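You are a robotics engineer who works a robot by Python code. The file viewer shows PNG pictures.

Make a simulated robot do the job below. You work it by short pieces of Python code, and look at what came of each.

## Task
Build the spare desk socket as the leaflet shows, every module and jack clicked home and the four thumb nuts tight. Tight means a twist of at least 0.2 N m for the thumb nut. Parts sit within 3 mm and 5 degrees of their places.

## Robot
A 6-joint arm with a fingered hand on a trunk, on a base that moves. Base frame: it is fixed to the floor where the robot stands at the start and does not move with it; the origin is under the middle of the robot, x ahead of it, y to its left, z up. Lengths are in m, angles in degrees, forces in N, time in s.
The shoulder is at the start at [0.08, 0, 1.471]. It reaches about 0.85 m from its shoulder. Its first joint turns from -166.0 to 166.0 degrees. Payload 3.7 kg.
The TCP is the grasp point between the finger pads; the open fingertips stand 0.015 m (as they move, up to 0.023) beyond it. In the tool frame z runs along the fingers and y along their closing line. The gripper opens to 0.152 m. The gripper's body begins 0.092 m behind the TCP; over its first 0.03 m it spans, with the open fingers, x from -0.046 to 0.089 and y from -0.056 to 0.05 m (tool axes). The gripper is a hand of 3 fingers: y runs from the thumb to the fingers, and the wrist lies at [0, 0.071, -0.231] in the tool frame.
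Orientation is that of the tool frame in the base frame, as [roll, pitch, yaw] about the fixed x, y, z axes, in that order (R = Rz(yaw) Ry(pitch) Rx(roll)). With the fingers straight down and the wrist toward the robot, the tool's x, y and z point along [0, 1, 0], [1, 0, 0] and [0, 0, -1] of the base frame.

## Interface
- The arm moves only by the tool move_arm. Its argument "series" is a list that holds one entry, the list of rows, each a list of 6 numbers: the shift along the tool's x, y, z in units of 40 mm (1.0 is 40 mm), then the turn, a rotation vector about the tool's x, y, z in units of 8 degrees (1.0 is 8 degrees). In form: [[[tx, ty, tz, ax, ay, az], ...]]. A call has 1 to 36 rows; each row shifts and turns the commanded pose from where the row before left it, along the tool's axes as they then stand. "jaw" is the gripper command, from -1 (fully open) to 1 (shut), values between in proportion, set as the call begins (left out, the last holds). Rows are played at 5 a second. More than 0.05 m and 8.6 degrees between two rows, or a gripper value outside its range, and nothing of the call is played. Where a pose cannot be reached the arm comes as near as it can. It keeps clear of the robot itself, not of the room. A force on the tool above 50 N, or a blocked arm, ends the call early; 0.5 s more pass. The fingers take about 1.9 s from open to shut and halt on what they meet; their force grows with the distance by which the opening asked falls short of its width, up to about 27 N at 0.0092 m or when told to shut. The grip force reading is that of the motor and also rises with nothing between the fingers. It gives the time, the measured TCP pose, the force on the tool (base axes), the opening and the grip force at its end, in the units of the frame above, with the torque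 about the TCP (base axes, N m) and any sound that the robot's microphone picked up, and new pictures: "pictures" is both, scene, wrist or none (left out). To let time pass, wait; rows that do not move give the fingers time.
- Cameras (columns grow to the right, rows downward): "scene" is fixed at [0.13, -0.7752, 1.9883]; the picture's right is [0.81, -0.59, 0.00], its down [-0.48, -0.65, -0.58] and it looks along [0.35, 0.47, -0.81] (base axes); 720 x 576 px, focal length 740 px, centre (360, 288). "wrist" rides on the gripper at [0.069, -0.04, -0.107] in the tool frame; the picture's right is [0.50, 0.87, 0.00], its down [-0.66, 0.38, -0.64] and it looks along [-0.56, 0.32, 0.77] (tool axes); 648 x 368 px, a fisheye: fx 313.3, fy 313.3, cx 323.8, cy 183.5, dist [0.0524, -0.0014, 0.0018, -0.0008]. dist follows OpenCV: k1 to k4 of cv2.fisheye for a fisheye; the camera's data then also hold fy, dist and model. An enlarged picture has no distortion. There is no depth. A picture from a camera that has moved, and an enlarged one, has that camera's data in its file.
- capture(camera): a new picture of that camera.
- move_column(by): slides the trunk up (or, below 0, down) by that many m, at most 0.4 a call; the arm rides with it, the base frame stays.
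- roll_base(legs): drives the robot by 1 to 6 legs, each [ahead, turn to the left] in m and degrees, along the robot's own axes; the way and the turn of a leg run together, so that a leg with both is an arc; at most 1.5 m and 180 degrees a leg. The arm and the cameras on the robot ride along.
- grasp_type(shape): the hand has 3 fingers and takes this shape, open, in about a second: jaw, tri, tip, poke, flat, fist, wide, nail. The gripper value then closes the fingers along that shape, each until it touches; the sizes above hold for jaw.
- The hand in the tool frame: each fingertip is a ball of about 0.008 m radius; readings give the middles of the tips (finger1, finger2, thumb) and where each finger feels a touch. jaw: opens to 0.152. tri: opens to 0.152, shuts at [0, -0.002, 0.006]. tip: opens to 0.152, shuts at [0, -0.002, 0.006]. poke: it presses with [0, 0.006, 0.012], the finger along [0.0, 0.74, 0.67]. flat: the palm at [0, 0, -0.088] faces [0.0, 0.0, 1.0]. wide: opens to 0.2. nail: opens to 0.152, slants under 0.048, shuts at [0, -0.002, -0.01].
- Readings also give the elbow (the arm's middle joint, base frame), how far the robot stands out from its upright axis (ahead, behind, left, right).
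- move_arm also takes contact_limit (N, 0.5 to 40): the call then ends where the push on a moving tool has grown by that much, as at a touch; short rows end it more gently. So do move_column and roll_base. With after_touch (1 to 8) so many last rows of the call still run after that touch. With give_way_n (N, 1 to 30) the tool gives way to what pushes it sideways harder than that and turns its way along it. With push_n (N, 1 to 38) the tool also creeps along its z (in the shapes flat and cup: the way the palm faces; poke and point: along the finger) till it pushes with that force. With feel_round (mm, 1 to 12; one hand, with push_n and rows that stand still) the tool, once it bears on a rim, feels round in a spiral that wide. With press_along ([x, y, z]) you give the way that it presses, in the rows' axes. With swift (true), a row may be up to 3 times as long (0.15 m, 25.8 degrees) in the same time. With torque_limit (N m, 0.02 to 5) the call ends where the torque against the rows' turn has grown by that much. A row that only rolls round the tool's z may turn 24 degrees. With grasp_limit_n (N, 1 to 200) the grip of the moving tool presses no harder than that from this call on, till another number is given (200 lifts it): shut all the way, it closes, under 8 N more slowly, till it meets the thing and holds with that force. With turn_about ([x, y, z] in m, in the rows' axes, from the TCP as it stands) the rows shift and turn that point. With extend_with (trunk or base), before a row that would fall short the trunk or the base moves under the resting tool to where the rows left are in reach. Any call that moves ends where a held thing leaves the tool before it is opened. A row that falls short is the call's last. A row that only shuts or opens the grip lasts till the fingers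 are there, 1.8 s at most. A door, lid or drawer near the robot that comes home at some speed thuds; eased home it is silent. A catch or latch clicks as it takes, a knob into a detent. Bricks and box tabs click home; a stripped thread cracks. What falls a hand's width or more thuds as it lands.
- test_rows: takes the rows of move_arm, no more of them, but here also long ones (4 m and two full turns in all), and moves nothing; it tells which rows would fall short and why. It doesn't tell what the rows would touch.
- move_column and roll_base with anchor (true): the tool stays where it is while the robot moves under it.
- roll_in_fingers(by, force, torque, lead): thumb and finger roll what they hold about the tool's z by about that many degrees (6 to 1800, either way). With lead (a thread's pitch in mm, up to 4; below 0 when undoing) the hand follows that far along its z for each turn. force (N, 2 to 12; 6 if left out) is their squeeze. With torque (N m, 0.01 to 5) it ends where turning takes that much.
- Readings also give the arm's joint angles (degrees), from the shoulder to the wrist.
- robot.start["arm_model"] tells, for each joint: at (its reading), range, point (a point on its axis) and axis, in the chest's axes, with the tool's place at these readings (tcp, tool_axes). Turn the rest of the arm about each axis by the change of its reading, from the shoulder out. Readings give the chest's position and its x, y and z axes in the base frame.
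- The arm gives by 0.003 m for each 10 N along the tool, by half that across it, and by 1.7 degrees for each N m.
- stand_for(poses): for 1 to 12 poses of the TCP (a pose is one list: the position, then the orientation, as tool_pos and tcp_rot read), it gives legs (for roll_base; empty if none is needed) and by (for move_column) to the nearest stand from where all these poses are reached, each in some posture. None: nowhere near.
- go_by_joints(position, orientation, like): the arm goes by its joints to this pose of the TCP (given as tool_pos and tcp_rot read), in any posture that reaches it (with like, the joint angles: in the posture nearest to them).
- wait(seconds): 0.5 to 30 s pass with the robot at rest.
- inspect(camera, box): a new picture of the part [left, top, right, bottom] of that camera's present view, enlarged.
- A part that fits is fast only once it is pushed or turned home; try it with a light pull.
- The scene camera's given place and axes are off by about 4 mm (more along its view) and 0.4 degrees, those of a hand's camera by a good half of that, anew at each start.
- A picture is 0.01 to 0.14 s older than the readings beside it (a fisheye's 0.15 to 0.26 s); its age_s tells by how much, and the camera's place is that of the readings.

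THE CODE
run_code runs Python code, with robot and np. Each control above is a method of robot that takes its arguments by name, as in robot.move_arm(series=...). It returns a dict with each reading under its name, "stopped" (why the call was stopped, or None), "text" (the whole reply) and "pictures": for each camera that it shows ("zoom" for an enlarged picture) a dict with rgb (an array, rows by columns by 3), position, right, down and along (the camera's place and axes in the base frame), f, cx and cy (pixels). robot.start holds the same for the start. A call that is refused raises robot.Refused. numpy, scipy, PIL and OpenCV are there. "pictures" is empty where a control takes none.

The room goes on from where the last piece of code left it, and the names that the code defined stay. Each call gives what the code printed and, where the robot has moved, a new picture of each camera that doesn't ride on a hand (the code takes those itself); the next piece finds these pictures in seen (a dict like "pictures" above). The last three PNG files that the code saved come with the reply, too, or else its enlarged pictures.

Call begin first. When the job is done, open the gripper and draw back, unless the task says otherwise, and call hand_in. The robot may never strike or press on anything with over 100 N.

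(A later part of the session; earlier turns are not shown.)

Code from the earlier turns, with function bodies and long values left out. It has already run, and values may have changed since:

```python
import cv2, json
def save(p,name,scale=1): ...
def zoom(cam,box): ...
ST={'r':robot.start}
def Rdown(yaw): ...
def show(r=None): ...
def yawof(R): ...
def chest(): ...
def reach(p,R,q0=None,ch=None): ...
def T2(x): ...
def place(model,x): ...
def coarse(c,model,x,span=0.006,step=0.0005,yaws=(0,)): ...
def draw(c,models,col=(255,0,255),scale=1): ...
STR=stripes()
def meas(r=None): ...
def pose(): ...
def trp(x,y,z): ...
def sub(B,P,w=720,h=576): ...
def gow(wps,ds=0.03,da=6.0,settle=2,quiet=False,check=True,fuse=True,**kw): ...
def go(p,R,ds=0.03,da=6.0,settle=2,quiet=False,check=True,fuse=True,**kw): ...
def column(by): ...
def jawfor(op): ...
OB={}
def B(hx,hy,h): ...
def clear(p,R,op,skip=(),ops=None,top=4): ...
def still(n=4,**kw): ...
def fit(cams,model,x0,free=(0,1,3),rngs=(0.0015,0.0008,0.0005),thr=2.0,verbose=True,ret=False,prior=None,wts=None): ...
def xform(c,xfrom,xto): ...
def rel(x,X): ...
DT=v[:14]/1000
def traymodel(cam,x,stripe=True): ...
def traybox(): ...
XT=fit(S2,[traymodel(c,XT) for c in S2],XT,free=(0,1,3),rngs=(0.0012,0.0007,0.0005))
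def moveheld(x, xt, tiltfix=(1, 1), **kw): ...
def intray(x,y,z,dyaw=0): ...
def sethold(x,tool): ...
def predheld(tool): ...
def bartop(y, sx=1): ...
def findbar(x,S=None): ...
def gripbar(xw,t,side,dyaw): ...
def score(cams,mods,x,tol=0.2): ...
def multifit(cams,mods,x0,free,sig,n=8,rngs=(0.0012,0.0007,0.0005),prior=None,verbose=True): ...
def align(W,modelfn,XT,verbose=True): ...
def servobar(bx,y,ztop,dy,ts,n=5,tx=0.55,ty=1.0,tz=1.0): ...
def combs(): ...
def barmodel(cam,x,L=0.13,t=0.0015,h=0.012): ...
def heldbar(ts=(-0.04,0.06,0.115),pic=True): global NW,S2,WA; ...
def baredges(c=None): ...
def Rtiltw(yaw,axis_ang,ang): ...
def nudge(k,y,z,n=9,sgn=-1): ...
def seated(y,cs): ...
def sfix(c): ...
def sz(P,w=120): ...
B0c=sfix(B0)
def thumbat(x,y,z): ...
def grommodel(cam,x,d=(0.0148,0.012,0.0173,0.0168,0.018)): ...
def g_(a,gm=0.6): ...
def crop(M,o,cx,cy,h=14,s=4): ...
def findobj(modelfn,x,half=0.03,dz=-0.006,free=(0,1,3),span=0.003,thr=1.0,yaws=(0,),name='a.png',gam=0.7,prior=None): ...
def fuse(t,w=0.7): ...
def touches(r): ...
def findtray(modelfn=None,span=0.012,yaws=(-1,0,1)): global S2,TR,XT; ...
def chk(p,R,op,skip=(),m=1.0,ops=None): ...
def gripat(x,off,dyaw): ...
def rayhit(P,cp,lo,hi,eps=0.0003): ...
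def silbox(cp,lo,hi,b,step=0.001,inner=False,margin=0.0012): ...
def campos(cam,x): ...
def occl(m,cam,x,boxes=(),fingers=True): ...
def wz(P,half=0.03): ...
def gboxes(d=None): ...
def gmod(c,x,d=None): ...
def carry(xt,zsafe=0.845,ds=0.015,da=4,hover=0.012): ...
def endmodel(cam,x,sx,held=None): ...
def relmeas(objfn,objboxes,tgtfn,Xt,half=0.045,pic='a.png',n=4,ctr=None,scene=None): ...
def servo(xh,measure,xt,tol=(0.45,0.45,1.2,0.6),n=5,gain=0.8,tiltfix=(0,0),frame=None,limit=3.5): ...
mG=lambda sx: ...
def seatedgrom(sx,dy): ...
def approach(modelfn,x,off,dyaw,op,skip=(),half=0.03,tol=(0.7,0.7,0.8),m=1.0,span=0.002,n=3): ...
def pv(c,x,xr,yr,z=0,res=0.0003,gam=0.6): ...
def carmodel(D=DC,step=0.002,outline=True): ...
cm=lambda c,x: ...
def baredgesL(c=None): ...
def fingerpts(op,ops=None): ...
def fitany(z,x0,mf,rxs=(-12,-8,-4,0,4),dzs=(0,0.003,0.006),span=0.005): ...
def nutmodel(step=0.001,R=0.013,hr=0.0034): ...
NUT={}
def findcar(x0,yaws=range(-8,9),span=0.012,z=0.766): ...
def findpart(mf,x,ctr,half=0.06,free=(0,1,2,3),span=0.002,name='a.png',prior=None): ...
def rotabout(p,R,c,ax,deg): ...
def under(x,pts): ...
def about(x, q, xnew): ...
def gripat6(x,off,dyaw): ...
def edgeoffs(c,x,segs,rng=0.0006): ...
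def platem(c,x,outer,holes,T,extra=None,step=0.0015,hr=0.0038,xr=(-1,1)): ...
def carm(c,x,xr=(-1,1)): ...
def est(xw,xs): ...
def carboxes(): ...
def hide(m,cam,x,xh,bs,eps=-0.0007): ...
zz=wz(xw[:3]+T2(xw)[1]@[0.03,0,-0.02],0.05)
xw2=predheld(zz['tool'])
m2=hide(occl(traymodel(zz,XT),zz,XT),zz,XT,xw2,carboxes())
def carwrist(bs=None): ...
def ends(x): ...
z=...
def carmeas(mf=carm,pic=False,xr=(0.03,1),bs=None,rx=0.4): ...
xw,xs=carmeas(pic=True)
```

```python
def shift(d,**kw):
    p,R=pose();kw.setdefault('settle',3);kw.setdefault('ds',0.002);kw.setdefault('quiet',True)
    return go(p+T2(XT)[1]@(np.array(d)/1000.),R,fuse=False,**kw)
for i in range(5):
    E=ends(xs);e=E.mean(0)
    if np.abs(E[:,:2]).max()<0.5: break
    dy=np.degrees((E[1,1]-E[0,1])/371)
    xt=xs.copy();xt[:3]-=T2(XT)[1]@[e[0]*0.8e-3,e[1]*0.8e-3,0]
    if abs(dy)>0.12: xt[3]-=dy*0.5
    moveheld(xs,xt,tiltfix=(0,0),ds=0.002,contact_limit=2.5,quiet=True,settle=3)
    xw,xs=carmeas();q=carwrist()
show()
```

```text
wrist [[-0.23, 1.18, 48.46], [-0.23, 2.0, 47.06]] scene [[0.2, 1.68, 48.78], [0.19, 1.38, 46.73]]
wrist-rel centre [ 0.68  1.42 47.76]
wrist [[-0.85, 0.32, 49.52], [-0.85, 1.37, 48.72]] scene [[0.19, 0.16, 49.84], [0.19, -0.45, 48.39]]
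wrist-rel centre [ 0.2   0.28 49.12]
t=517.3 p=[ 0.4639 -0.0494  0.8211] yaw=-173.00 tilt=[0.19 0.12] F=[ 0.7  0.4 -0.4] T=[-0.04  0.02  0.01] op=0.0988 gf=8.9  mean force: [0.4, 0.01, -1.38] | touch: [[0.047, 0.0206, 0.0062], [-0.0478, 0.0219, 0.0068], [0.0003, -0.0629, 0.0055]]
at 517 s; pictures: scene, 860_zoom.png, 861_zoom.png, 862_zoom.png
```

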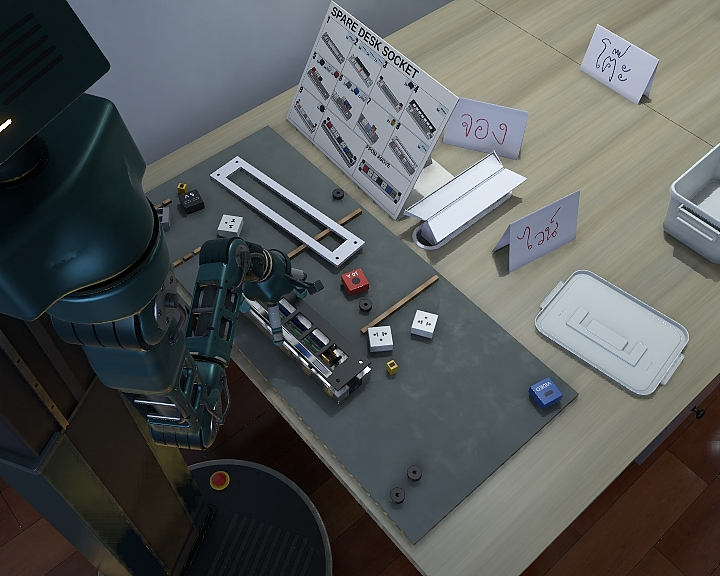

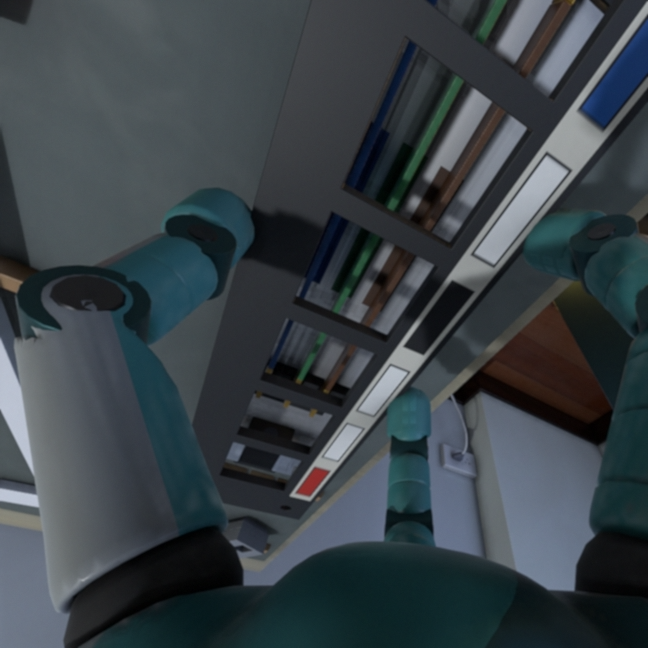

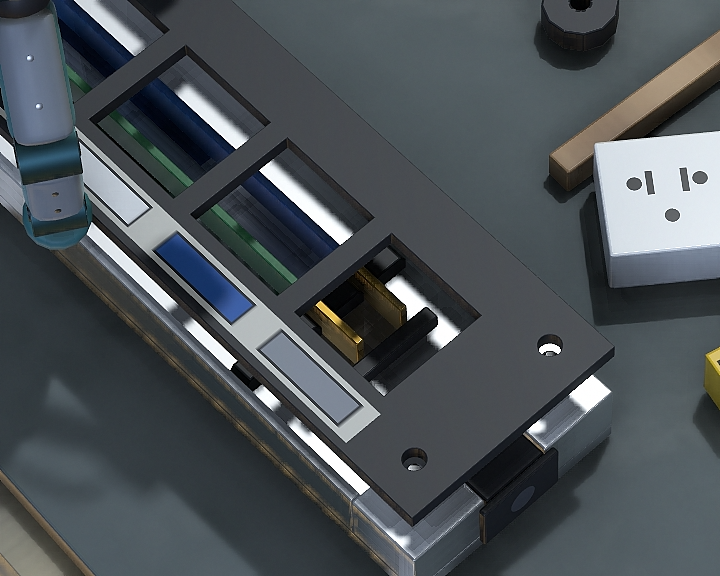

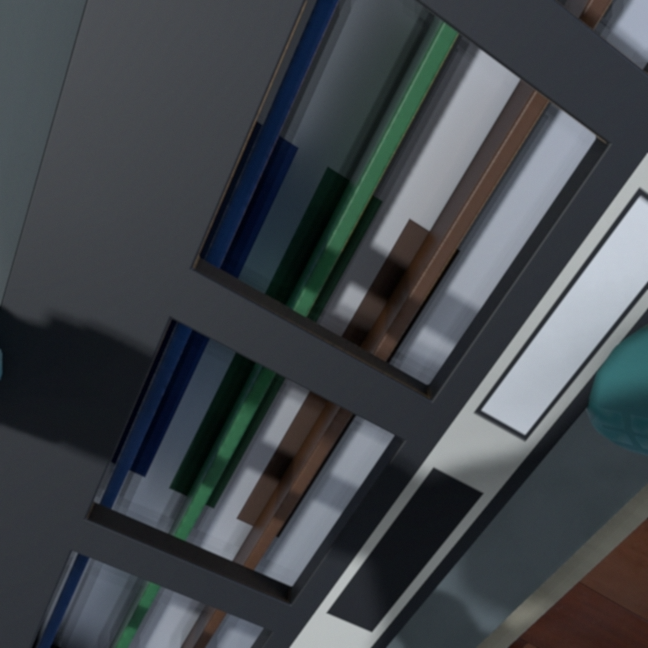

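```python
r=shift([0,0,-6],ds=0.001,contact_limit=2.5,quiet=False)
xw,xs=carmeas(pic=True)
```

```text
t=519.6 p=[ 0.4616 -0.0505  0.8166] yaw=-173.00 tilt=[0.19 0.12] F=[ 0.2 -1.1 -1.4] T=[0.   0.03 0.03] op=0.0988 gf=9.0  mean force: [-0.18, 0.02, -1.54] | touch: [[0.0469, 0.0209, 0.0063], [-0.0483, 0.0213, 0.0058], [0.0001, -0.0631, 0.0051]]
   dp [-0.6  0.8  0.4] dr [ 0.09 -0.07  0.52]
wrist [[-0.37, -2.15, 43.94], [-0.38, -0.98, 44.06]] scene [[0.82, -1.11, 44.26], [0.82, -1.43, 43.74]]
at 520 s; pictures: scene, b.png
```

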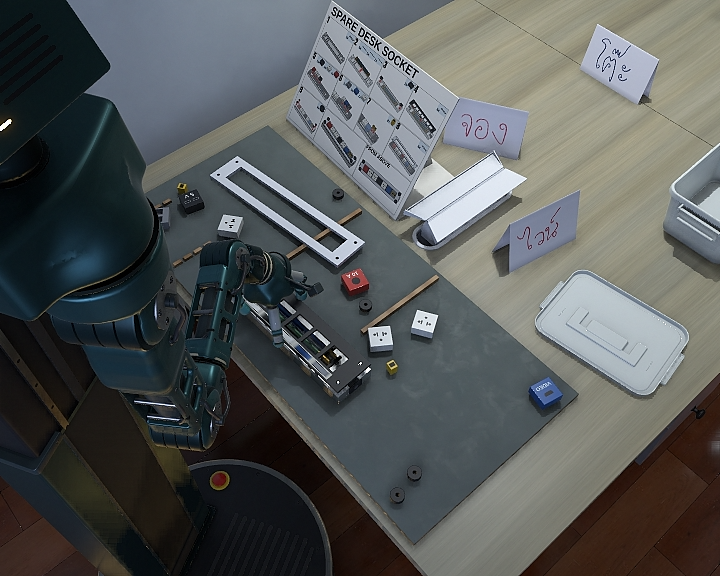

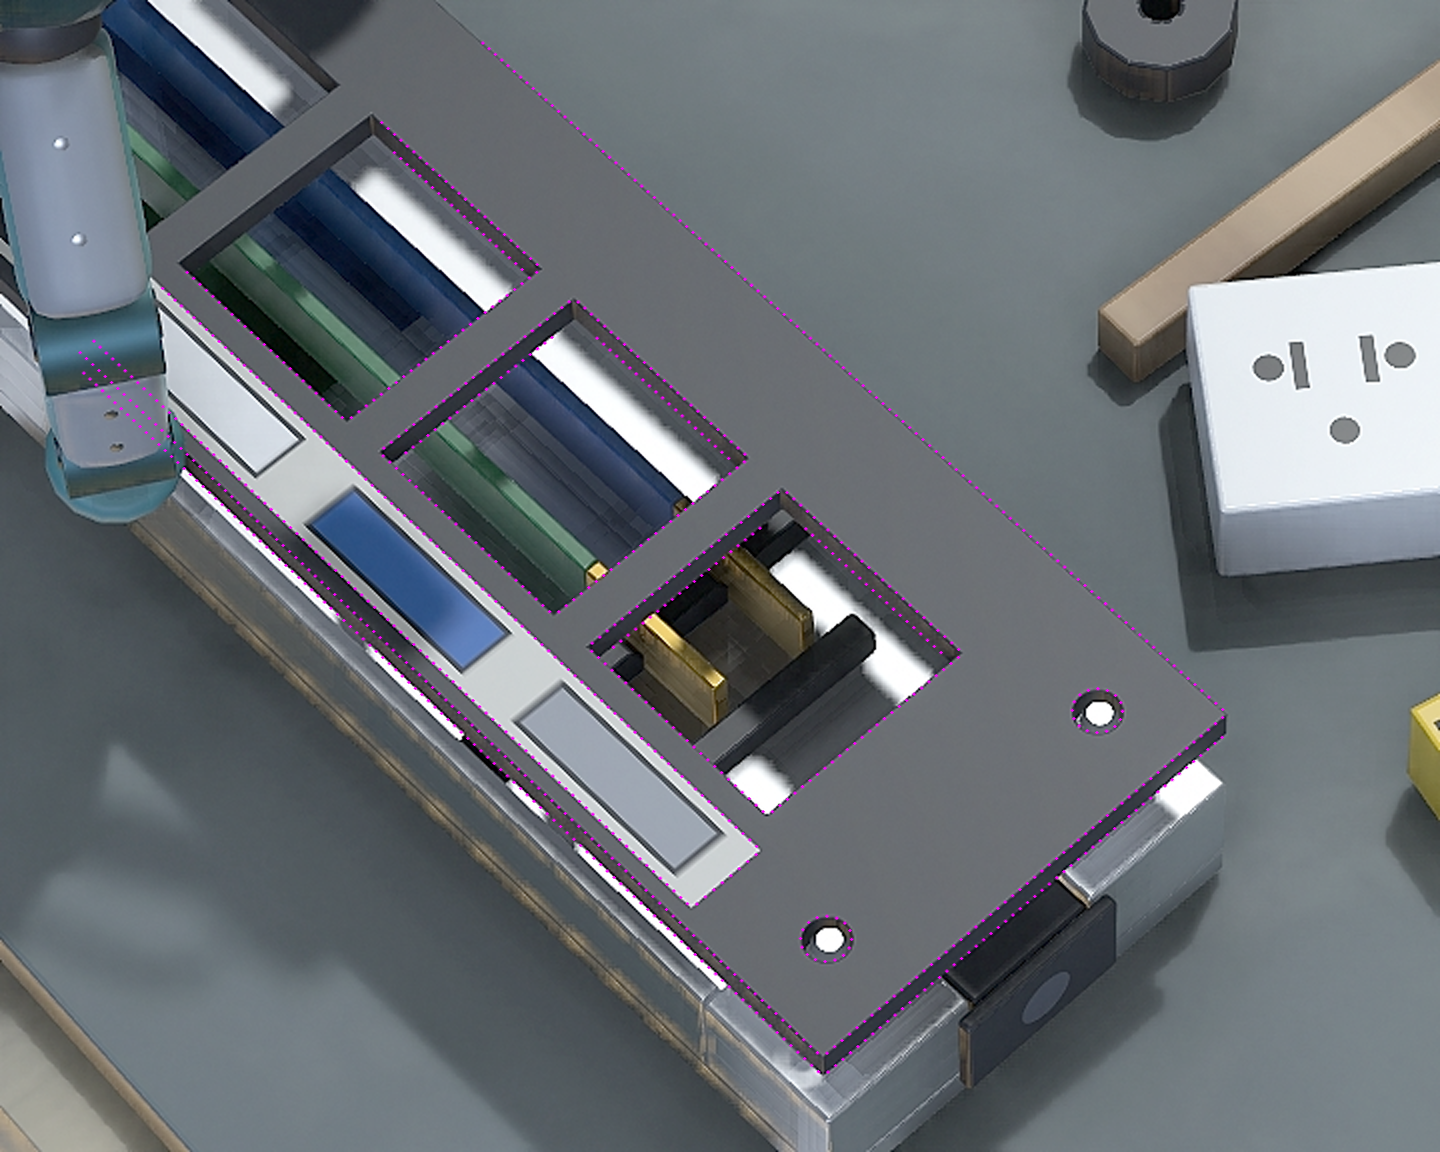

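```python
r=shift([-0.3,0.5,-8],ds=0.001,contact_limit=2.5,quiet=False)
if not r['stopped']: r=shift([0,0,-11.5],ds=0.001,contact_limit=2.5,quiet=False)
xw,xs=carmeas(pic=True)
```

```text
t=522.5 p=[ 0.463  -0.0505  0.8081] yaw=-173.00 tilt=[0.19 0.12] F=[ 0.3 -0.2 -1.1] T=[0.01 0.07 0.01] op=0.0982 gf=9.0  mean force: [0.15, -0.12, -1.64] | touch: [[0.0469, 0.0207, 0.006], [-0.0487, 0.0214, 0.0065], [0.0, -0.0636, 0.0052]]
   dp [ 0.4  0.5 -0.1] dr [ 0.09 -0.07  0.52]
t=525.5 p=[ 0.4627 -0.0508  0.7984] yaw=-173.00 tilt=[0.2  0.02] F=[ 0.  -0.9 -0.3] T=[-0.08  0.09 -0.01] op=0.0982 gf=8.8 STOP:stopped in row 13: the force on the tool changed by as much as was asked; the commanded pose now lies on the row's line, as far along as the tool got touch: [[0.0463, 0.0216, 0.0057], [-0.0479, 0.0215, 0.006], [0.0001, -0.0625, 0.0041]] | stopped in row 13: the force on the tool changed by as much as was asked; the commanded pose now lies on the row's line, as far along as the tool got
   (resync) dp [0.1 0.2 1.7]
wrist [[-0.66, 0.63, 26.57], [-0.67, -0.07, 24.79]] scene [[-0.97, 0.63, 26.9], [-0.98, 0.52, 24.47]]
at 526 s; pictures: scene, b.png
```

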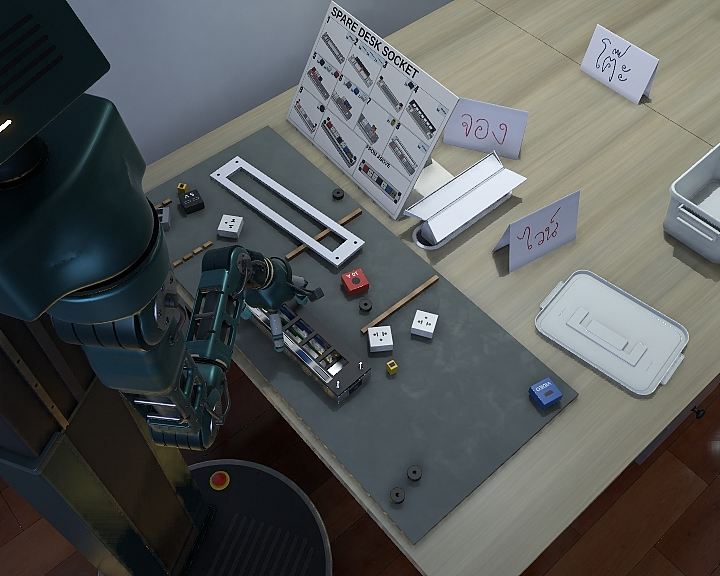

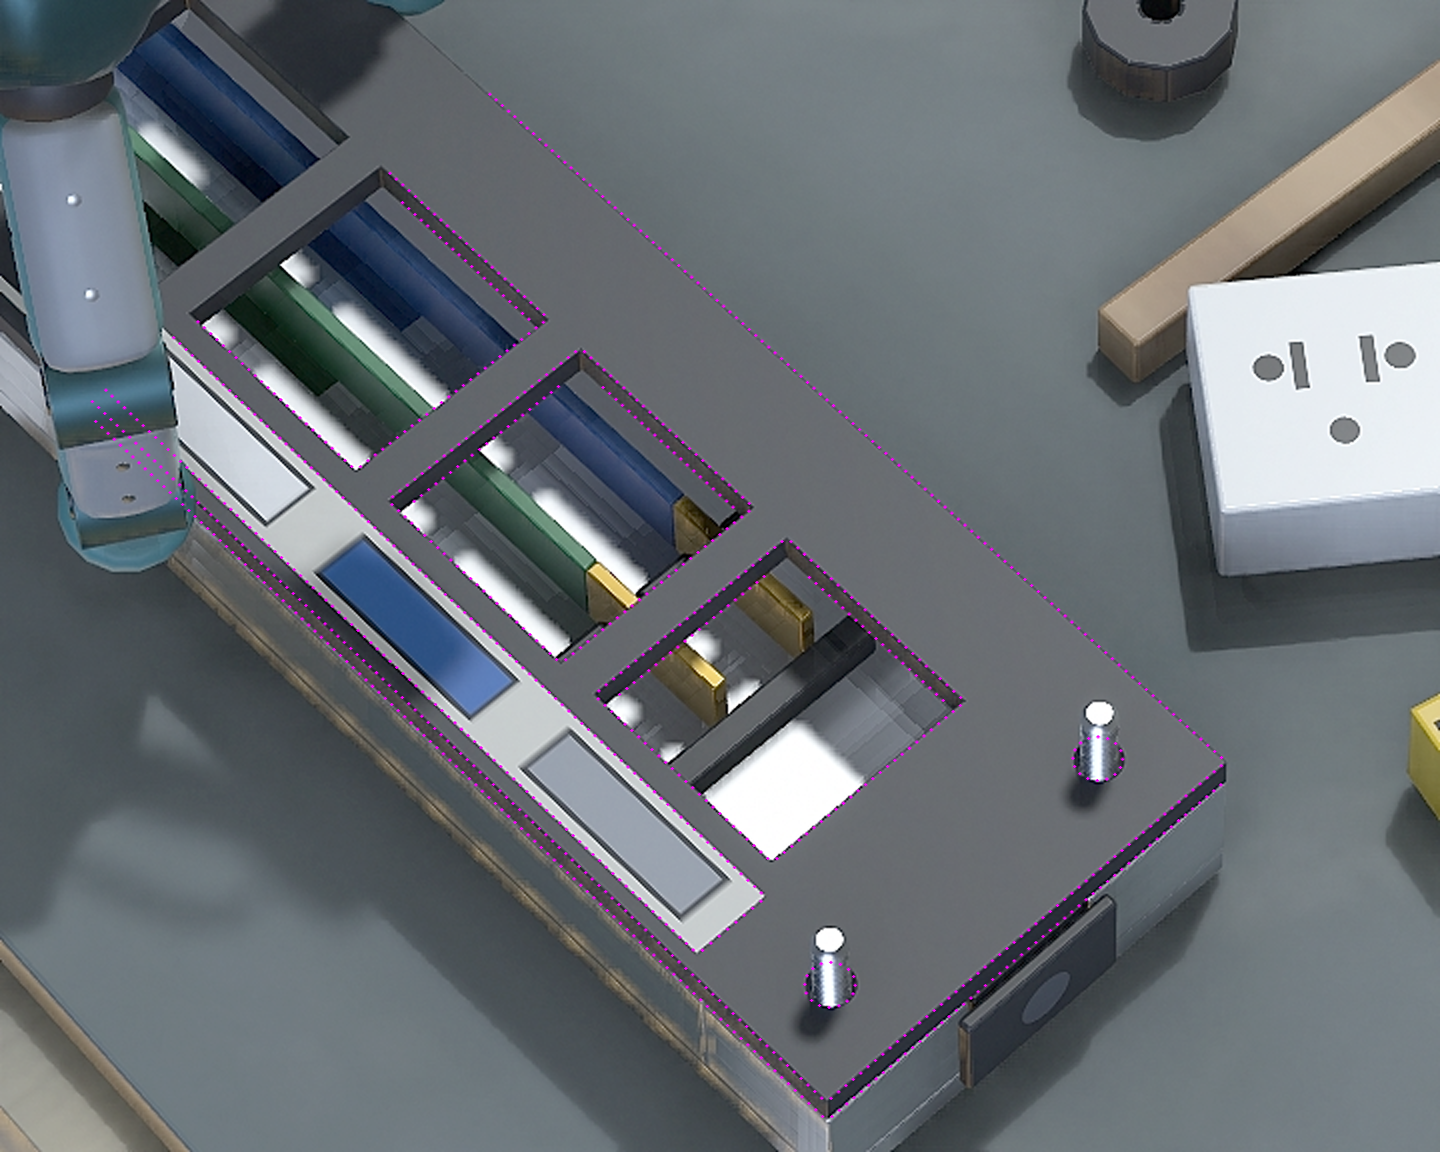

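```python
r=still(5,jaw=jawfor(0.128))
r=shift([0,0,20],ds=0.004,contact_limit=3,quiet=False,settle=0);assert not r['stopped']
p,R=pose()
r=gow([(p+[0,0,0.04],R),(np.array([0.62,-0.09,0.86]),Rdown(150))],ds=0.02,da=5,jaw=jawfor(0.07))
S=[sz(trp(-0.125,0,0.03)),sz(trp(0.125,0,0.03))]
x0=intray(0,0,0.026,0);XK=fit(S,[carm(c,x0) for c in S],x0,free=(0,1,3),rngs=(0.0007,0.0004),thr=1.0);print(ends(XK))
save(np.hstack([draw(dict(c,rgb=g_(c['rgb'],0.7)),[place(carm(c,XK),XK)]) for c in S]),'b.png')
z=wz([0.6545,-0.0575,0.775],0.04);save(g_(z['rgb'],0.8),'a.png',1.3)
```

```text
t=527.6 p=[ 0.4627 -0.0509  0.7983] yaw=-173.00 tilt=[0.29 0.14] F=[ 0.3 -0.6  0.2] T=[-0.02 -0.03 -0.01] op=0.1292 gf=0.0  mean force: [-0.09, 0.01, -0.05]
   dp [ 0.  -0.1 -0.1] dr [ 0.11 -0.09 -0.  ]
t=529.0 p=[ 0.4629 -0.0506  0.8181] yaw=-173.00 tilt=[0.29 0.14] F=[-0.2  0.3 -0.3] T=[ 0.   -0.02  0.  ] op=0.1292 gf=0.0  
   dp [ 0.2  0.2 -0.3] dr [ 0.11 -0.09 -0.  ]
t=531.9 p=[ 0.62   -0.0912  0.8611] yaw=150.20 tilt=[-0.41 -0.11] F=[-0.3  0.6 -1. ] T=[ 0.01 -0.01 -0.01] op=0.0703 gf=0.0  mean force: [-0.07, 0.07, 0.04]
   dp [ 0.  -1.2  1.1] dr [-0.11  0.41  0.2 ]
fit [  0.4854  -0.0501   0.7943 -82.6946   0.       0.    ] n [829, 1273] med 0.10 mm inl 0.85
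[[-0.3603  0.8855 26.    ]
 [-0.3604  0.6341 26.    ]]
at 532 s; pictures: scene, b.png, a.png
```

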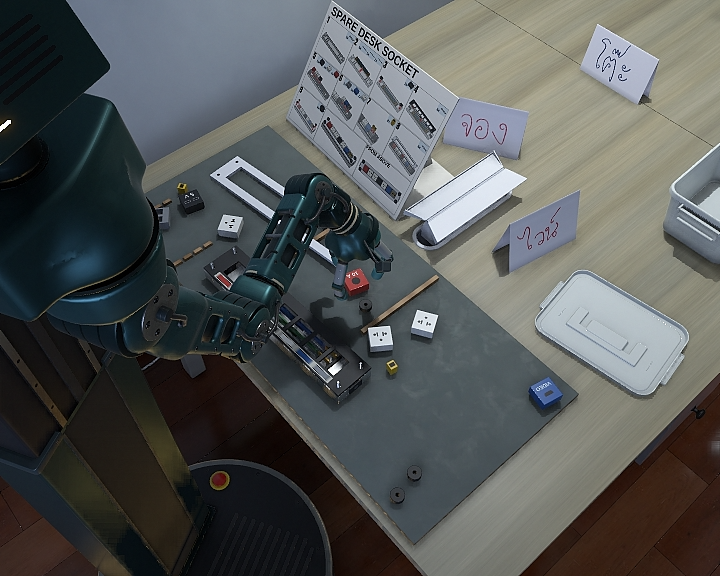

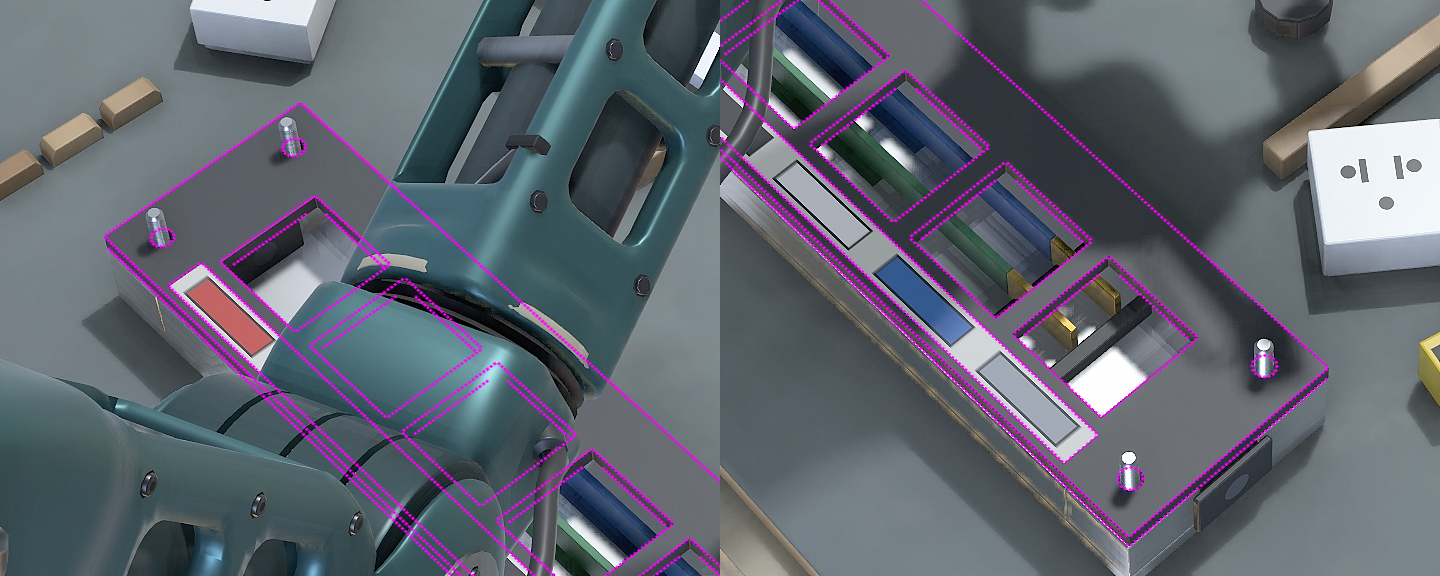

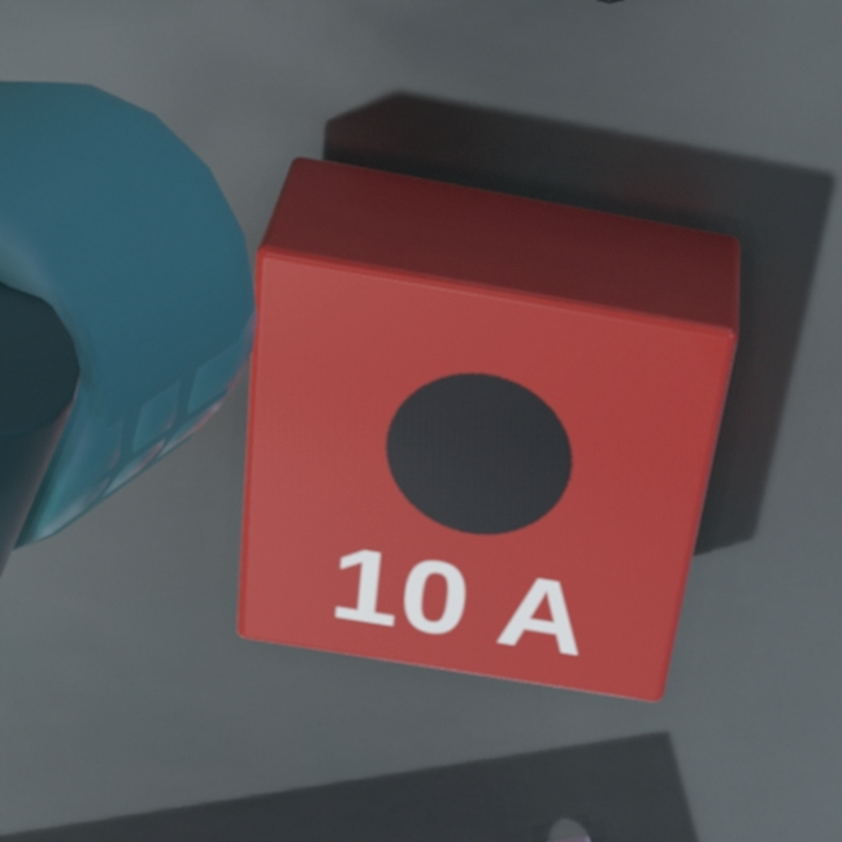

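```python
a=zoom('scene',[345,145,425,209]);b=zoom('scene',[315,115,375,163])
save(np.hstack([a['rgb'],b['rgb']]),'b.png')
def modmodel(c,x,hw=0.0215,H=0.020,b=0.0006):
    cp=campos(c,x);m=silbox(cp,(-hw,-hw,-H),(hw,hw,0),b,step=0.001,inner=True,margin=0.002)
    return occl(m,c,x)
x=np.array([0.6545,-0.0575,0.7855,170,0,0])
x=coarse(z,modmodel(z,x),x,0.004,0.0004,yaws=range(-6,7,2))
s0=sub(B0c,x[:3])
x=fit([z,s0],[modmodel(z,x),modmodel(s0,x)],x,free=(0,1,2,3),thr=1.0)
save(np.hstack([draw(z,place(modmodel(z,x),x))[:576],draw(s0,place(modmodel(s0,x),x))]),'a.png')
XM={'red':x}
```

```text
fit [  0.6492  -0.0606   0.7898 168.6229   0.       0.    ] n [142, 285] med 0.11 mm inl 0.76
at 532 s; pictures: b.png, a.png
```

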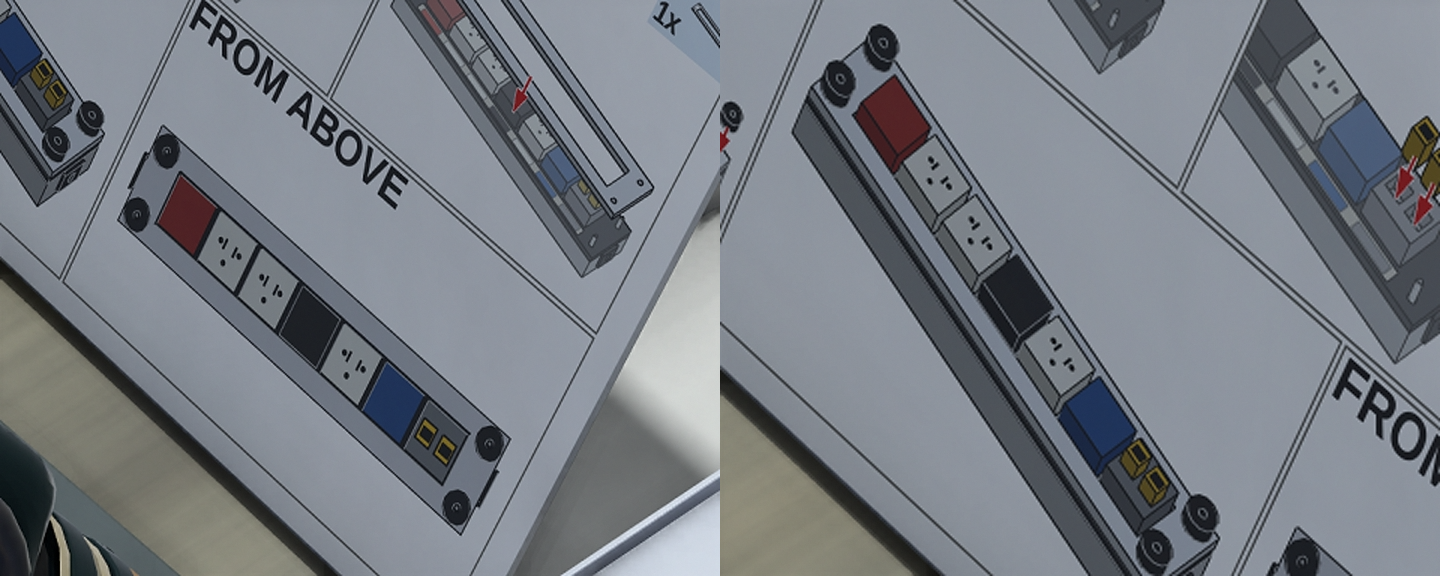

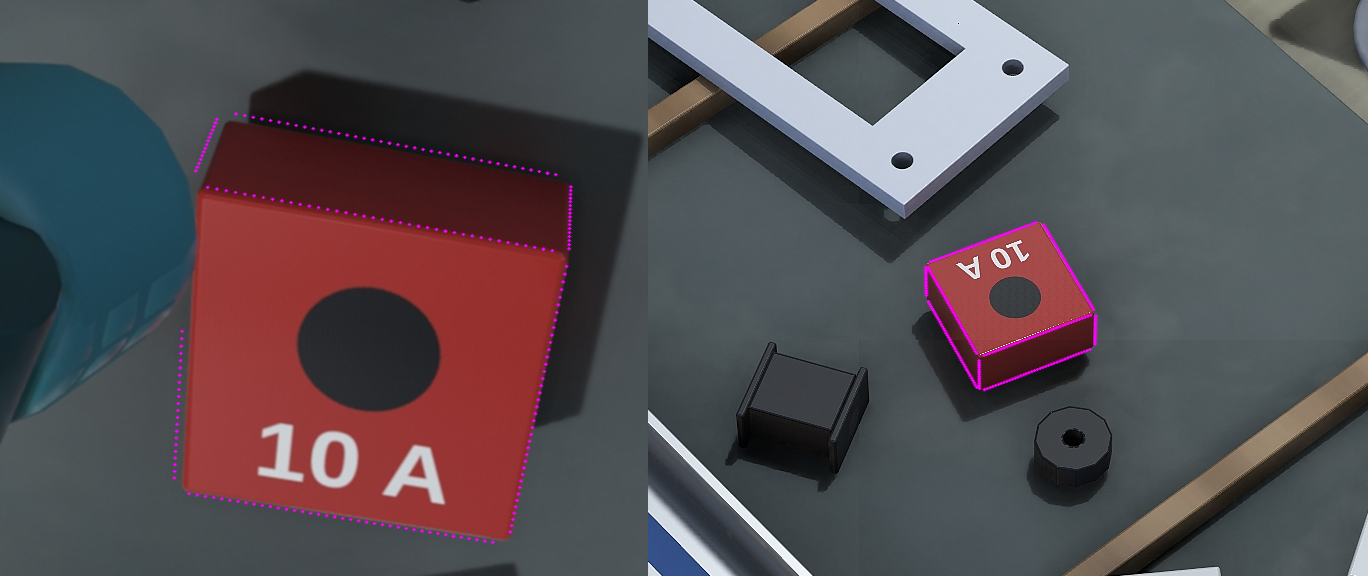

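```python
def boxparam(c,x0,hw0=0.0215,H0=0.020):
    m=modmodel(c,x0,hw0,H0)
    def f(x): return m[0]*[x[6]/hw0,x[6]/hw0,x[7]/H0],m[1]
    return f
for z0 in (0.7855,0.788,0.790):
    x=np.r_[XM['red'],0.0213,0.020];ry=(x[:3]-s0['position']);x[:3]+=ry*(z0-x[2])/ry[2]
    x=fit([z,s0],[boxparam(z,x[:6]),boxparam(s0,x[:6])],x,free=(0,1,2,3,6,7),thr=1.0,rngs=(0.002,0.001,0.0006,0.0004))
save(np.hstack([draw(z,place(boxparam(z,x[:6])(x),x[:6]))[:576],draw(s0,place(boxparam(s0,x[:6])(x),x[:6]))]),'a.png')
zs=[wz(q,0.04) for q in ([0.70,-0.22,0.775],[0.6105,-0.1985,0.775],[0.52,0.215,0.775],[0.489,0.329,0.775])]
save(np.hstack([g_(q['rgb'],0.7) for q in zs if q is not None]),'b.png')
```

```text
fit [  0.6489  -0.0609   0.7904 168.7237   0.       0.       0.0212   0.0206] n [133, 285] med 0.07 mm inl 0.99
fit [  0.6489  -0.0609   0.7904 168.7243   0.       0.       0.0212   0.0206] n [134, 285] med 0.07 mm inl 0.99
fit [  0.6489  -0.0609   0.7904 168.7246   0.       0.       0.0212   0.0206] n [134, 285] med 0.07 mm inl 0.99
at 532 s; pictures: a.png, b.png
```

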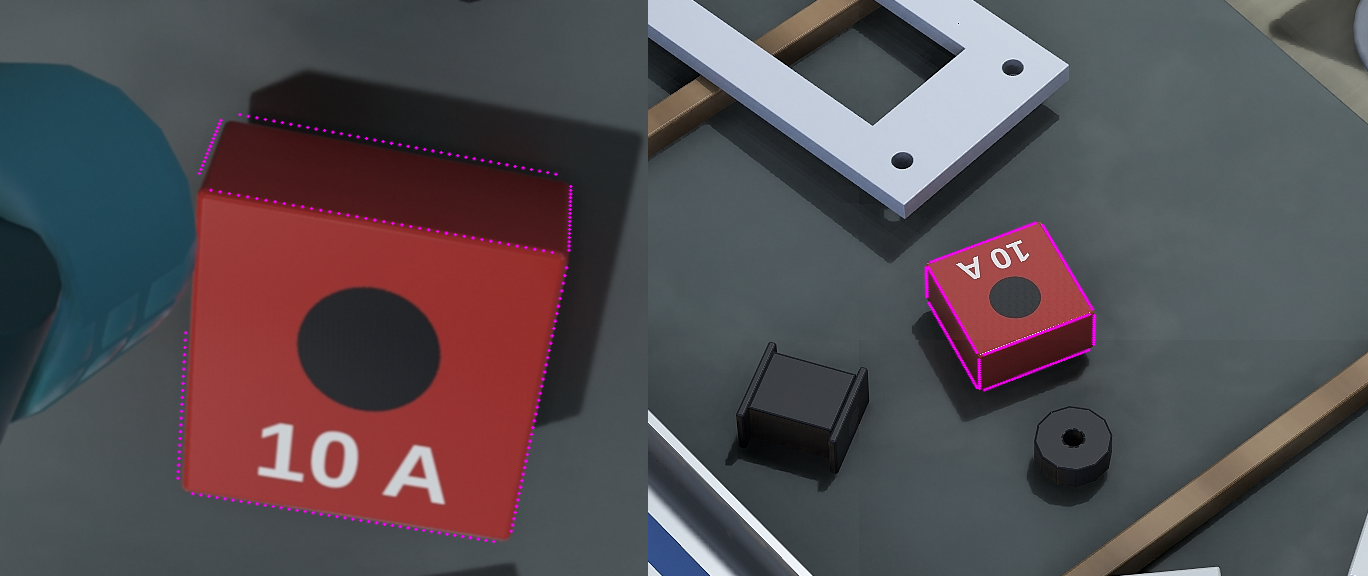

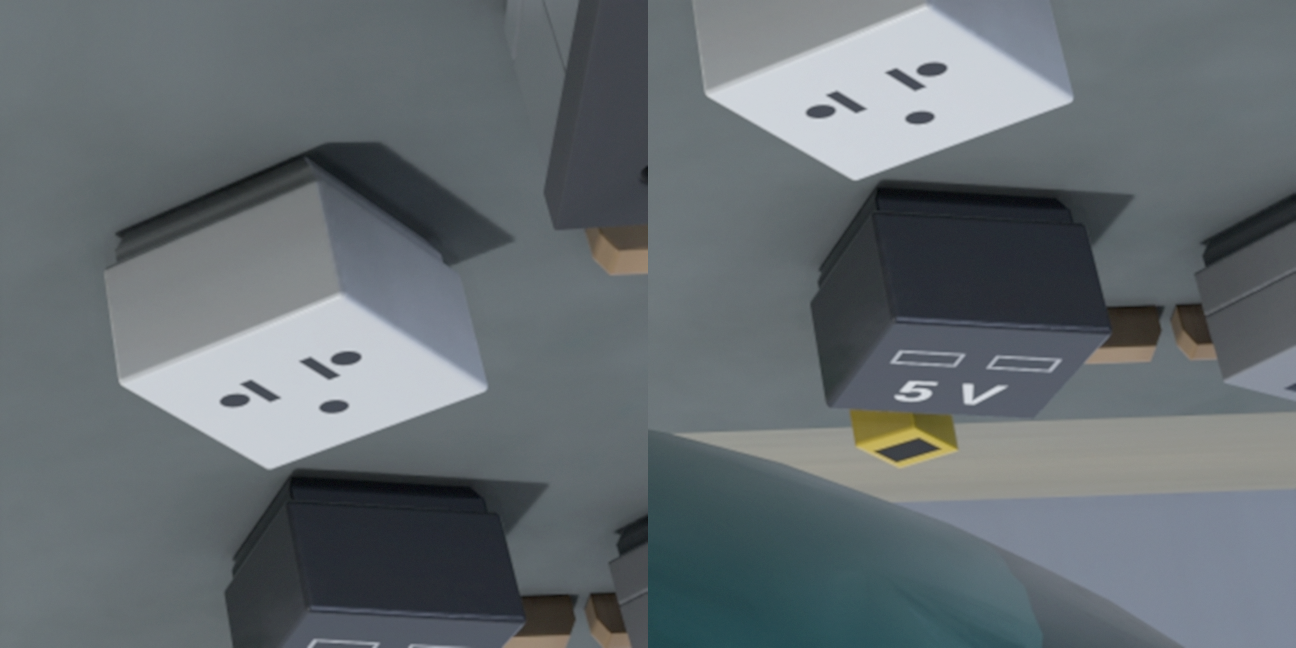

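```python
def modmodel(c,x,hw=0.0213,H=0.0203,b=0.0006):
    cp=campos(c,x);m=silbox(cp,(-hw,-hw,-H),(hw,hw,0),b,step=0.001,inner=True,margin=0.002)
    return occl(m,c,x)
G0={'red':(0.6545,-0.0575,170),'w1':(0.6105,-0.1985,-30),'w2':(0.70,-0.22,125),'w3':(0.52,0.215,220),'black':(0.489,0.329,173),'blue':(0.785,-0.462,172),'grey':(0.41,0.325,0)}
ims=[]
for n,(a,b,yw) in G0.items():
    x=np.array([a,b,0.7855,yw,0,0]);ry=(x[:3]-B0c['position']);x[:3]+=ry*(0.7904-x[2])/ry[2]
    s0=sub(B0c,x[:3],300,300);best=None
    for dy in range(-45,45,3):
        xx=x.copy();xx[3]+=dy;xx=coarse(s0,modmodel(s0,xx),xx,0.015,0.001);sc=score([s0],[modmodel(s0,xx)],fit([s0],modmodel(s0,xx),xx,thr=1.0,verbose=False,rngs=(0.001,)))
        if best is None or sc>best[0]: best=(sc,xx)
    x=fit([s0],modmodel(s0,best[1]),best[1],thr=1.0);XM[n]=x;OB[n]=(x[:4].copy(),B(0.0215,0.0215,0.03))
    im=pv(s0,x,(-0.035,0.035),(-0.035,0.035),res=0.00035,gam=0.7).copy();cv2.putText(im,n,(2,14),0,0.5,(255,255,0),1);ims.append(im[:200,:200])
save(np.hstack(ims),'a.png')
OB.pop('carrier',None)
def trunks(p,ps,bys=(0.05,0,-0.04,-0.08,-0.12)):
    c,A=chest();out=[]
    for by in bys:
        best=None
        for q0 in ([-20,20,0,70,-30,-70,-100],[20,20,0,70,30,-70,100],[0,10,0,90,0,-45,-160],[0,10,0,90,0,-45,160],[0,20,0,70,0,-85,0]):
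            az=np.degrees(np.arctan2(*(A.T@(np.array(p)-c))[1::-1]));q=np.array(q0,float);q[0]+=az
            qq,e=reach(p,Rdown(ps),q,(c+[0,0,by],A))
            if best is None or e<best[1]: best=(qq,e)
        out.append(round(float(best[1]),1))
    return out
print(chest()[0])
print(trunks(XM['red'][:3]+T2(XM['red'])[1]@[0.016,0,0],108.7),trunks(trp(-0.128,0,0.046),217.3),trunks(trp(-0.128,0,0.09),217.3))
```

```text
fit [  0.6489  -0.0608   0.7904 168.6863   0.       0.    ] n [284] med 0.05 mm inl 0.97
fit [  0.6082  -0.197    0.7904 -30.1718   0.       0.    ] n [280] med 0.07 mm inl 0.94
fit [  0.6974  -0.2213   0.7904 126.04     0.       0.    ] n [271] med 0.06 mm inl 0.97
fit [  0.5234   0.2145   0.7904 222.5551   0.       0.    ] n [241] med 0.16 mm inl 0.69
fit [  0.4908   0.3262   0.7904 171.6047   0.       0.    ] n [256] med 0.12 mm inl 0.79
fit [  0.7793  -0.4672   0.7904 173.1628   0.       0.    ] n [226] med 0.10 mm inl 0.89
fit [  0.4117   0.324    0.7904 -30.0271   0.       0.    ] n [248] med 0.15 mm inl 0.84
[ 0.1436 -0.2078  1.3671]
[102.2, 22.5, 0.0, 0.0, 0.0] [192.3, 477.3, 582.0, 522.2, 504.0] [469.2, 583.6, 512.3, 496.9, 550.5]
at 532 s; pictures: a.png
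```

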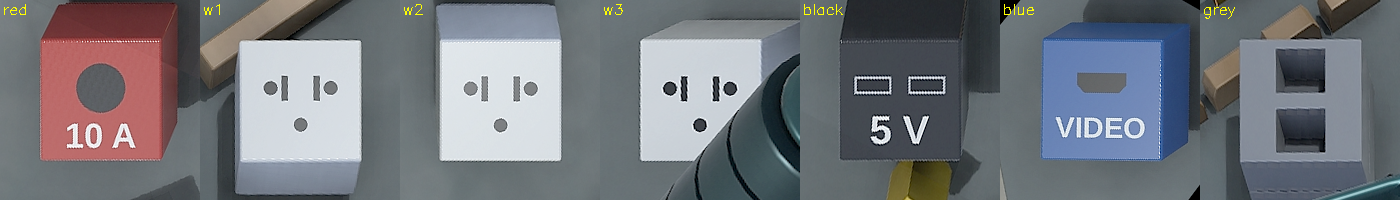

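```python
XM['grey'][3]=59.97
print(ST['r']['joint angles'])
def follow(wps,by=0,q0=None,ch=None,start=None):
    c,A=ch or chest();c=c+[0,0,by];q=np.array(ST['r']['joint angles'] if q0 is None else q0,float)
    p,R=pose();p=p+[0,0,by];ps=yawof(R);out=[]
    if start is not None: p,ps=start
    for p2,ps2 in wps:
        n=int(max(abs(ps2-ps)/6,np.linalg.norm(np.array(p2)-p)/0.02))+1;e=0
        for t in np.linspace(0,1,n+1)[1:]:
            q,ee=reach(p+(np.array(p2)-p)*t,Rdown(ps+(ps2-ps)*t),q,(c,A));e=max(e,ee)
        out.append((round(float(e),1),np.round(q[[0,1,3,4,5,6]]).astype(int).tolist()));p,ps=np.array(p2),ps2
    return out
g=XM['red'][:3]+T2(XM['red'])[1]@[0.016,0,0]
for by in (0,-0.05,-0.08): print(by,follow([(g+[0,0,0.05],108.7),(g,108.7),(g+[0,0,0.07],108.7),(trp(-0.128,0,0.09),217.3),(trp(-0.128,0,0.046),217.3)],by))
```

```text
[-86.2, 23.3, 0.0, 79.4, -34.2, -82.1, -121.3]
0 [(0.1, [-90, 41, 43, -38, -95, -74]), (22.5, [-89, 51, 14, -39, -77, -60]), (0.1, [-90, 40, 49, -39, -99, -78]), (0.0, [-110, 15, 93, -11, -69, -163]), (0.0, [-110, 14, 84, -12, -60, -161])]
-0.05 [(0.0, [-90, 39, 57, -40, -105, -82]), (0.0, [-90, 41, 43, -38, -95, -74]), (0.0, [-90, 40, 61, -41, -108, -85]), (0.0, [-110, 17, 101, -11, -79, -165]), (0.0, [-110, 15, 94, -11, -70, -163])]
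-0.08 [(0.0, [-90, 40, 63, -41, -110, -87]), (0.0, [-90, 40, 52, -39, -101, -79]), (0.0, [-90, 40, 66, -42, -112, -90]), (0.0, [-110, 19, 105, -11, -85, -166]), (0.0, [-110, 16, 99, -11, -76, -164])]
at 532 s; pictures: none, as the robot has not moved
```

```python
PW=[(-0.1675,0.1675,-0.0228,0.0228)]
def plm(c,x,xr=(-1,1)): return platem(c,x,(-0.1995,0.1995,-0.0418,0.0418),PW,0.008,xr=xr)
x=np.array([0.645,0.195,0.775,-77.5,0,-2])
x=coarse(B0c,plm(B0c,x),x,0.012,0.001,yaws=(-1,-0.5,0,0.5,1))
XP=fit([B0c],plm(B0c,x),x,free=(0,1,2,3,4,5),rngs=(0.002,0.001,0.0005),thr=1.5)
save(np.hstack([draw(c,place(plm(B0c,XP),XP)) for c in (sub(B0c,XP[:3]+T2(XP)[1]@[-0.11,0,0]),sub(B0c,XP[:3]+T2(XP)[1]@[0.11,0,0]))]),'b.png')
OB['plate']=(XP.copy(),B(0.1995,0.042,0.02))
for n,q in (('nut1',(0.6367,-0.114)),('nut2',(0.76,0.16))):
    c=sub(B0c,[q[0],q[1],0.773],300,300);xx=np.array([q[0],q[1],0.7732,0,0,0])
    xx=coarse(c,nutmodel(),xx,0.015,0.0005,yaws=range(0,30,5));xx=fit([c],nutmodel(),xx,thr=1.0);NUT[n]=xx;OB[n]=(xx[:4].copy(),B(0.0125,0.0125,0.013))
OB['tray']=(XT[:4].copy(),traybox()+[((-.1995,-.042,0),(.1995,.042,0.026))])
p,R=pose();go(p+[0,0,0.05],R,quiet=True);column(-0.05)
x=XM['red'];g,Rg=gripat(x,[0.016,0,-0.001],-60);print(clear(g,Rg,0.058))
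```

```text
fit [  0.6459   0.1946   0.7784 -79.0638   0.8888  -2.3782] n [1726] med 0.05 mm inl 0.69
fit [ 0.6368 -0.1126  0.7732 -1.4157  0.      0.    ] n [76] med 0.10 mm inl 0.75
fit [ 0.7678  0.1641  0.7732 15.8126  0.      0.    ] n [76] med 0.06 mm inl 0.88
t=533.9 p=[ 0.6202 -0.0895  0.8592] yaw=149.90 tilt=[-0.14 -0.04] F=[ 0.3  0.5 -0.2] T=[-0.01 -0.02 -0.02] op=0.0703 gf=0.1  
[(1.1, 'red', 'th'), (5.5, 'nut1', 'th'), (11.3, 'plate', 'f2'), (45.1, 'rail2', 'th')]
at 534 s; pictures: scene, b.png
```

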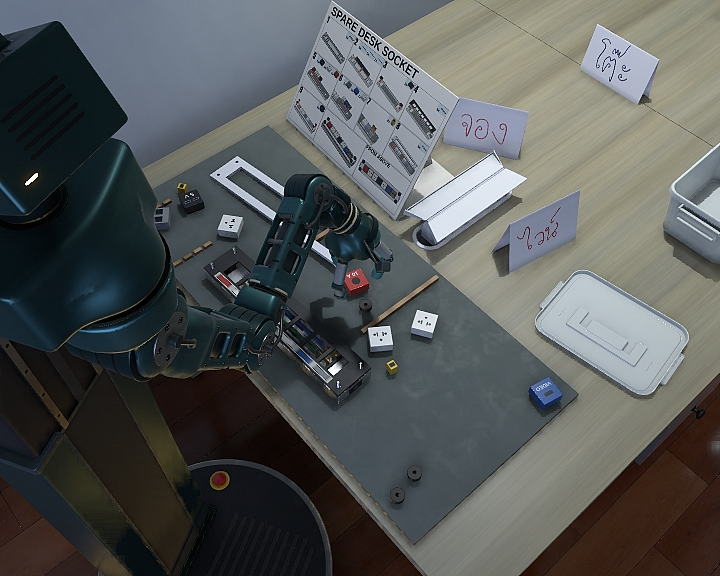

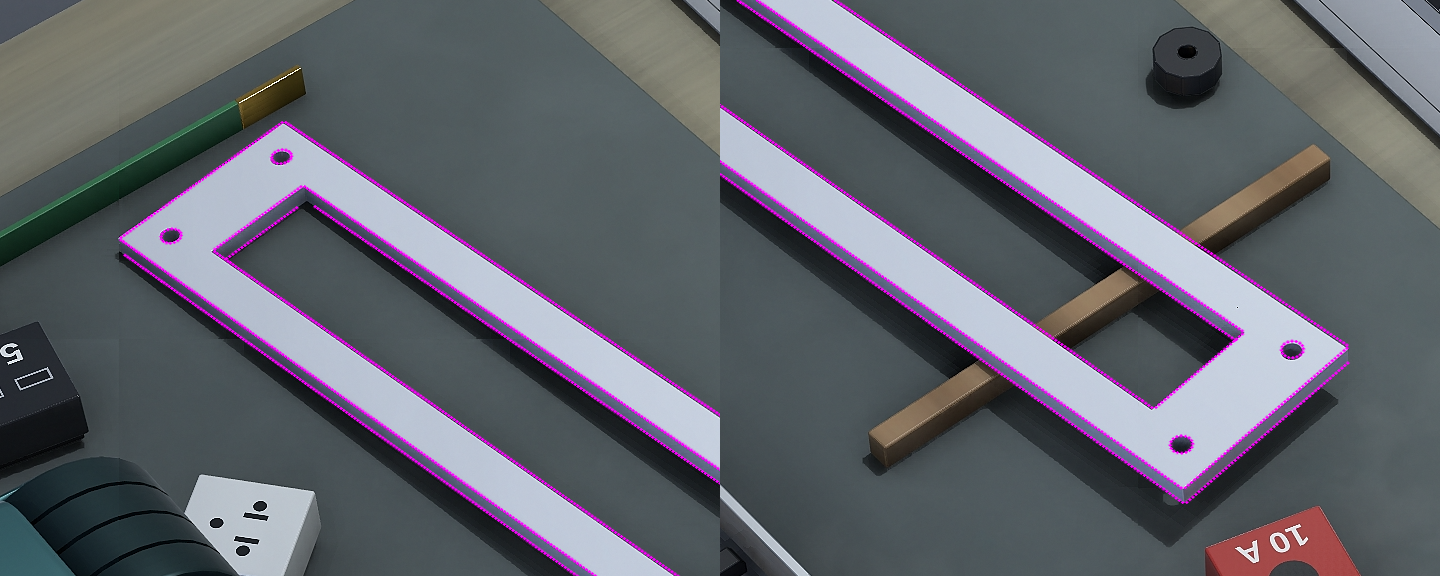

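```python
def pickapp(n,dyaw,d=0.016,dz=-0.001,op=0.060,side=1):
    x=XM[n];g,Rg=gripat(x,[side*d,0,dz],dyaw);p,R=pose();z=max(0.85,min(p[2],0.87))
    gow([(np.r_[p[:2],z],R),(np.r_[g[:2],z],Rg),(g+[0,0,0.03],Rg)],ds=0.02,da=5,jaw=jawfor(op),quiet=True)
    x,t=findobj(modmodel,x,half=0.04,dz=-0.01,span=0.004,free=(0,1,2,3),name=None);fuse(t)
    x,t=approach(modmodel,x,[side*d,0,dz],dyaw,op,skip=(n,),half=0.04,tol=(1.2,0.8,0.8))
    return x,t
x,t=pickapp('red',-60)
```

```text
fit [  0.6501  -0.0581   0.7869 168.8617   0.       0.    ] n [221] med 0.05 mm inl 0.83
TCP in object frame [16.38  1.7  32.37] yaw diff 299.94
clear [(4.6, 'nut1', 'th'), (7.2, 'plate', 'f2'), (45.0, 'rail2', 'th')]
fit [  0.6501  -0.0594   0.7869 168.005    0.       0.    ] n [214] med 0.12 mm inl 0.83
TCP in object frame [14.57 -2.05 16.52] yaw diff 300.78
t=540.0 p=[ 0.6347 -0.054   0.7871] yaw=107.80 tilt=[-0.54 -0.28] F=[ 0.3 -0.7  0.6] T=[ 0.   -0.01 -0.01] op=0.0608 gf=0.1  mean force: [0.37, 0.2, 0.03]
   dp [-0.3  0.6  1.2] dr [-0.28  0.54 -0.2 ]
fit [  0.6499  -0.0588   0.7869 167.9868   0.       0.    ] n [233] med 0.12 mm inl 0.80
TCP in object frame [16.11 -0.93 -0.36] yaw diff 299.78
grip err [0.34 0.67 0.64]
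at 540 s; pictures: scene, a.png
```

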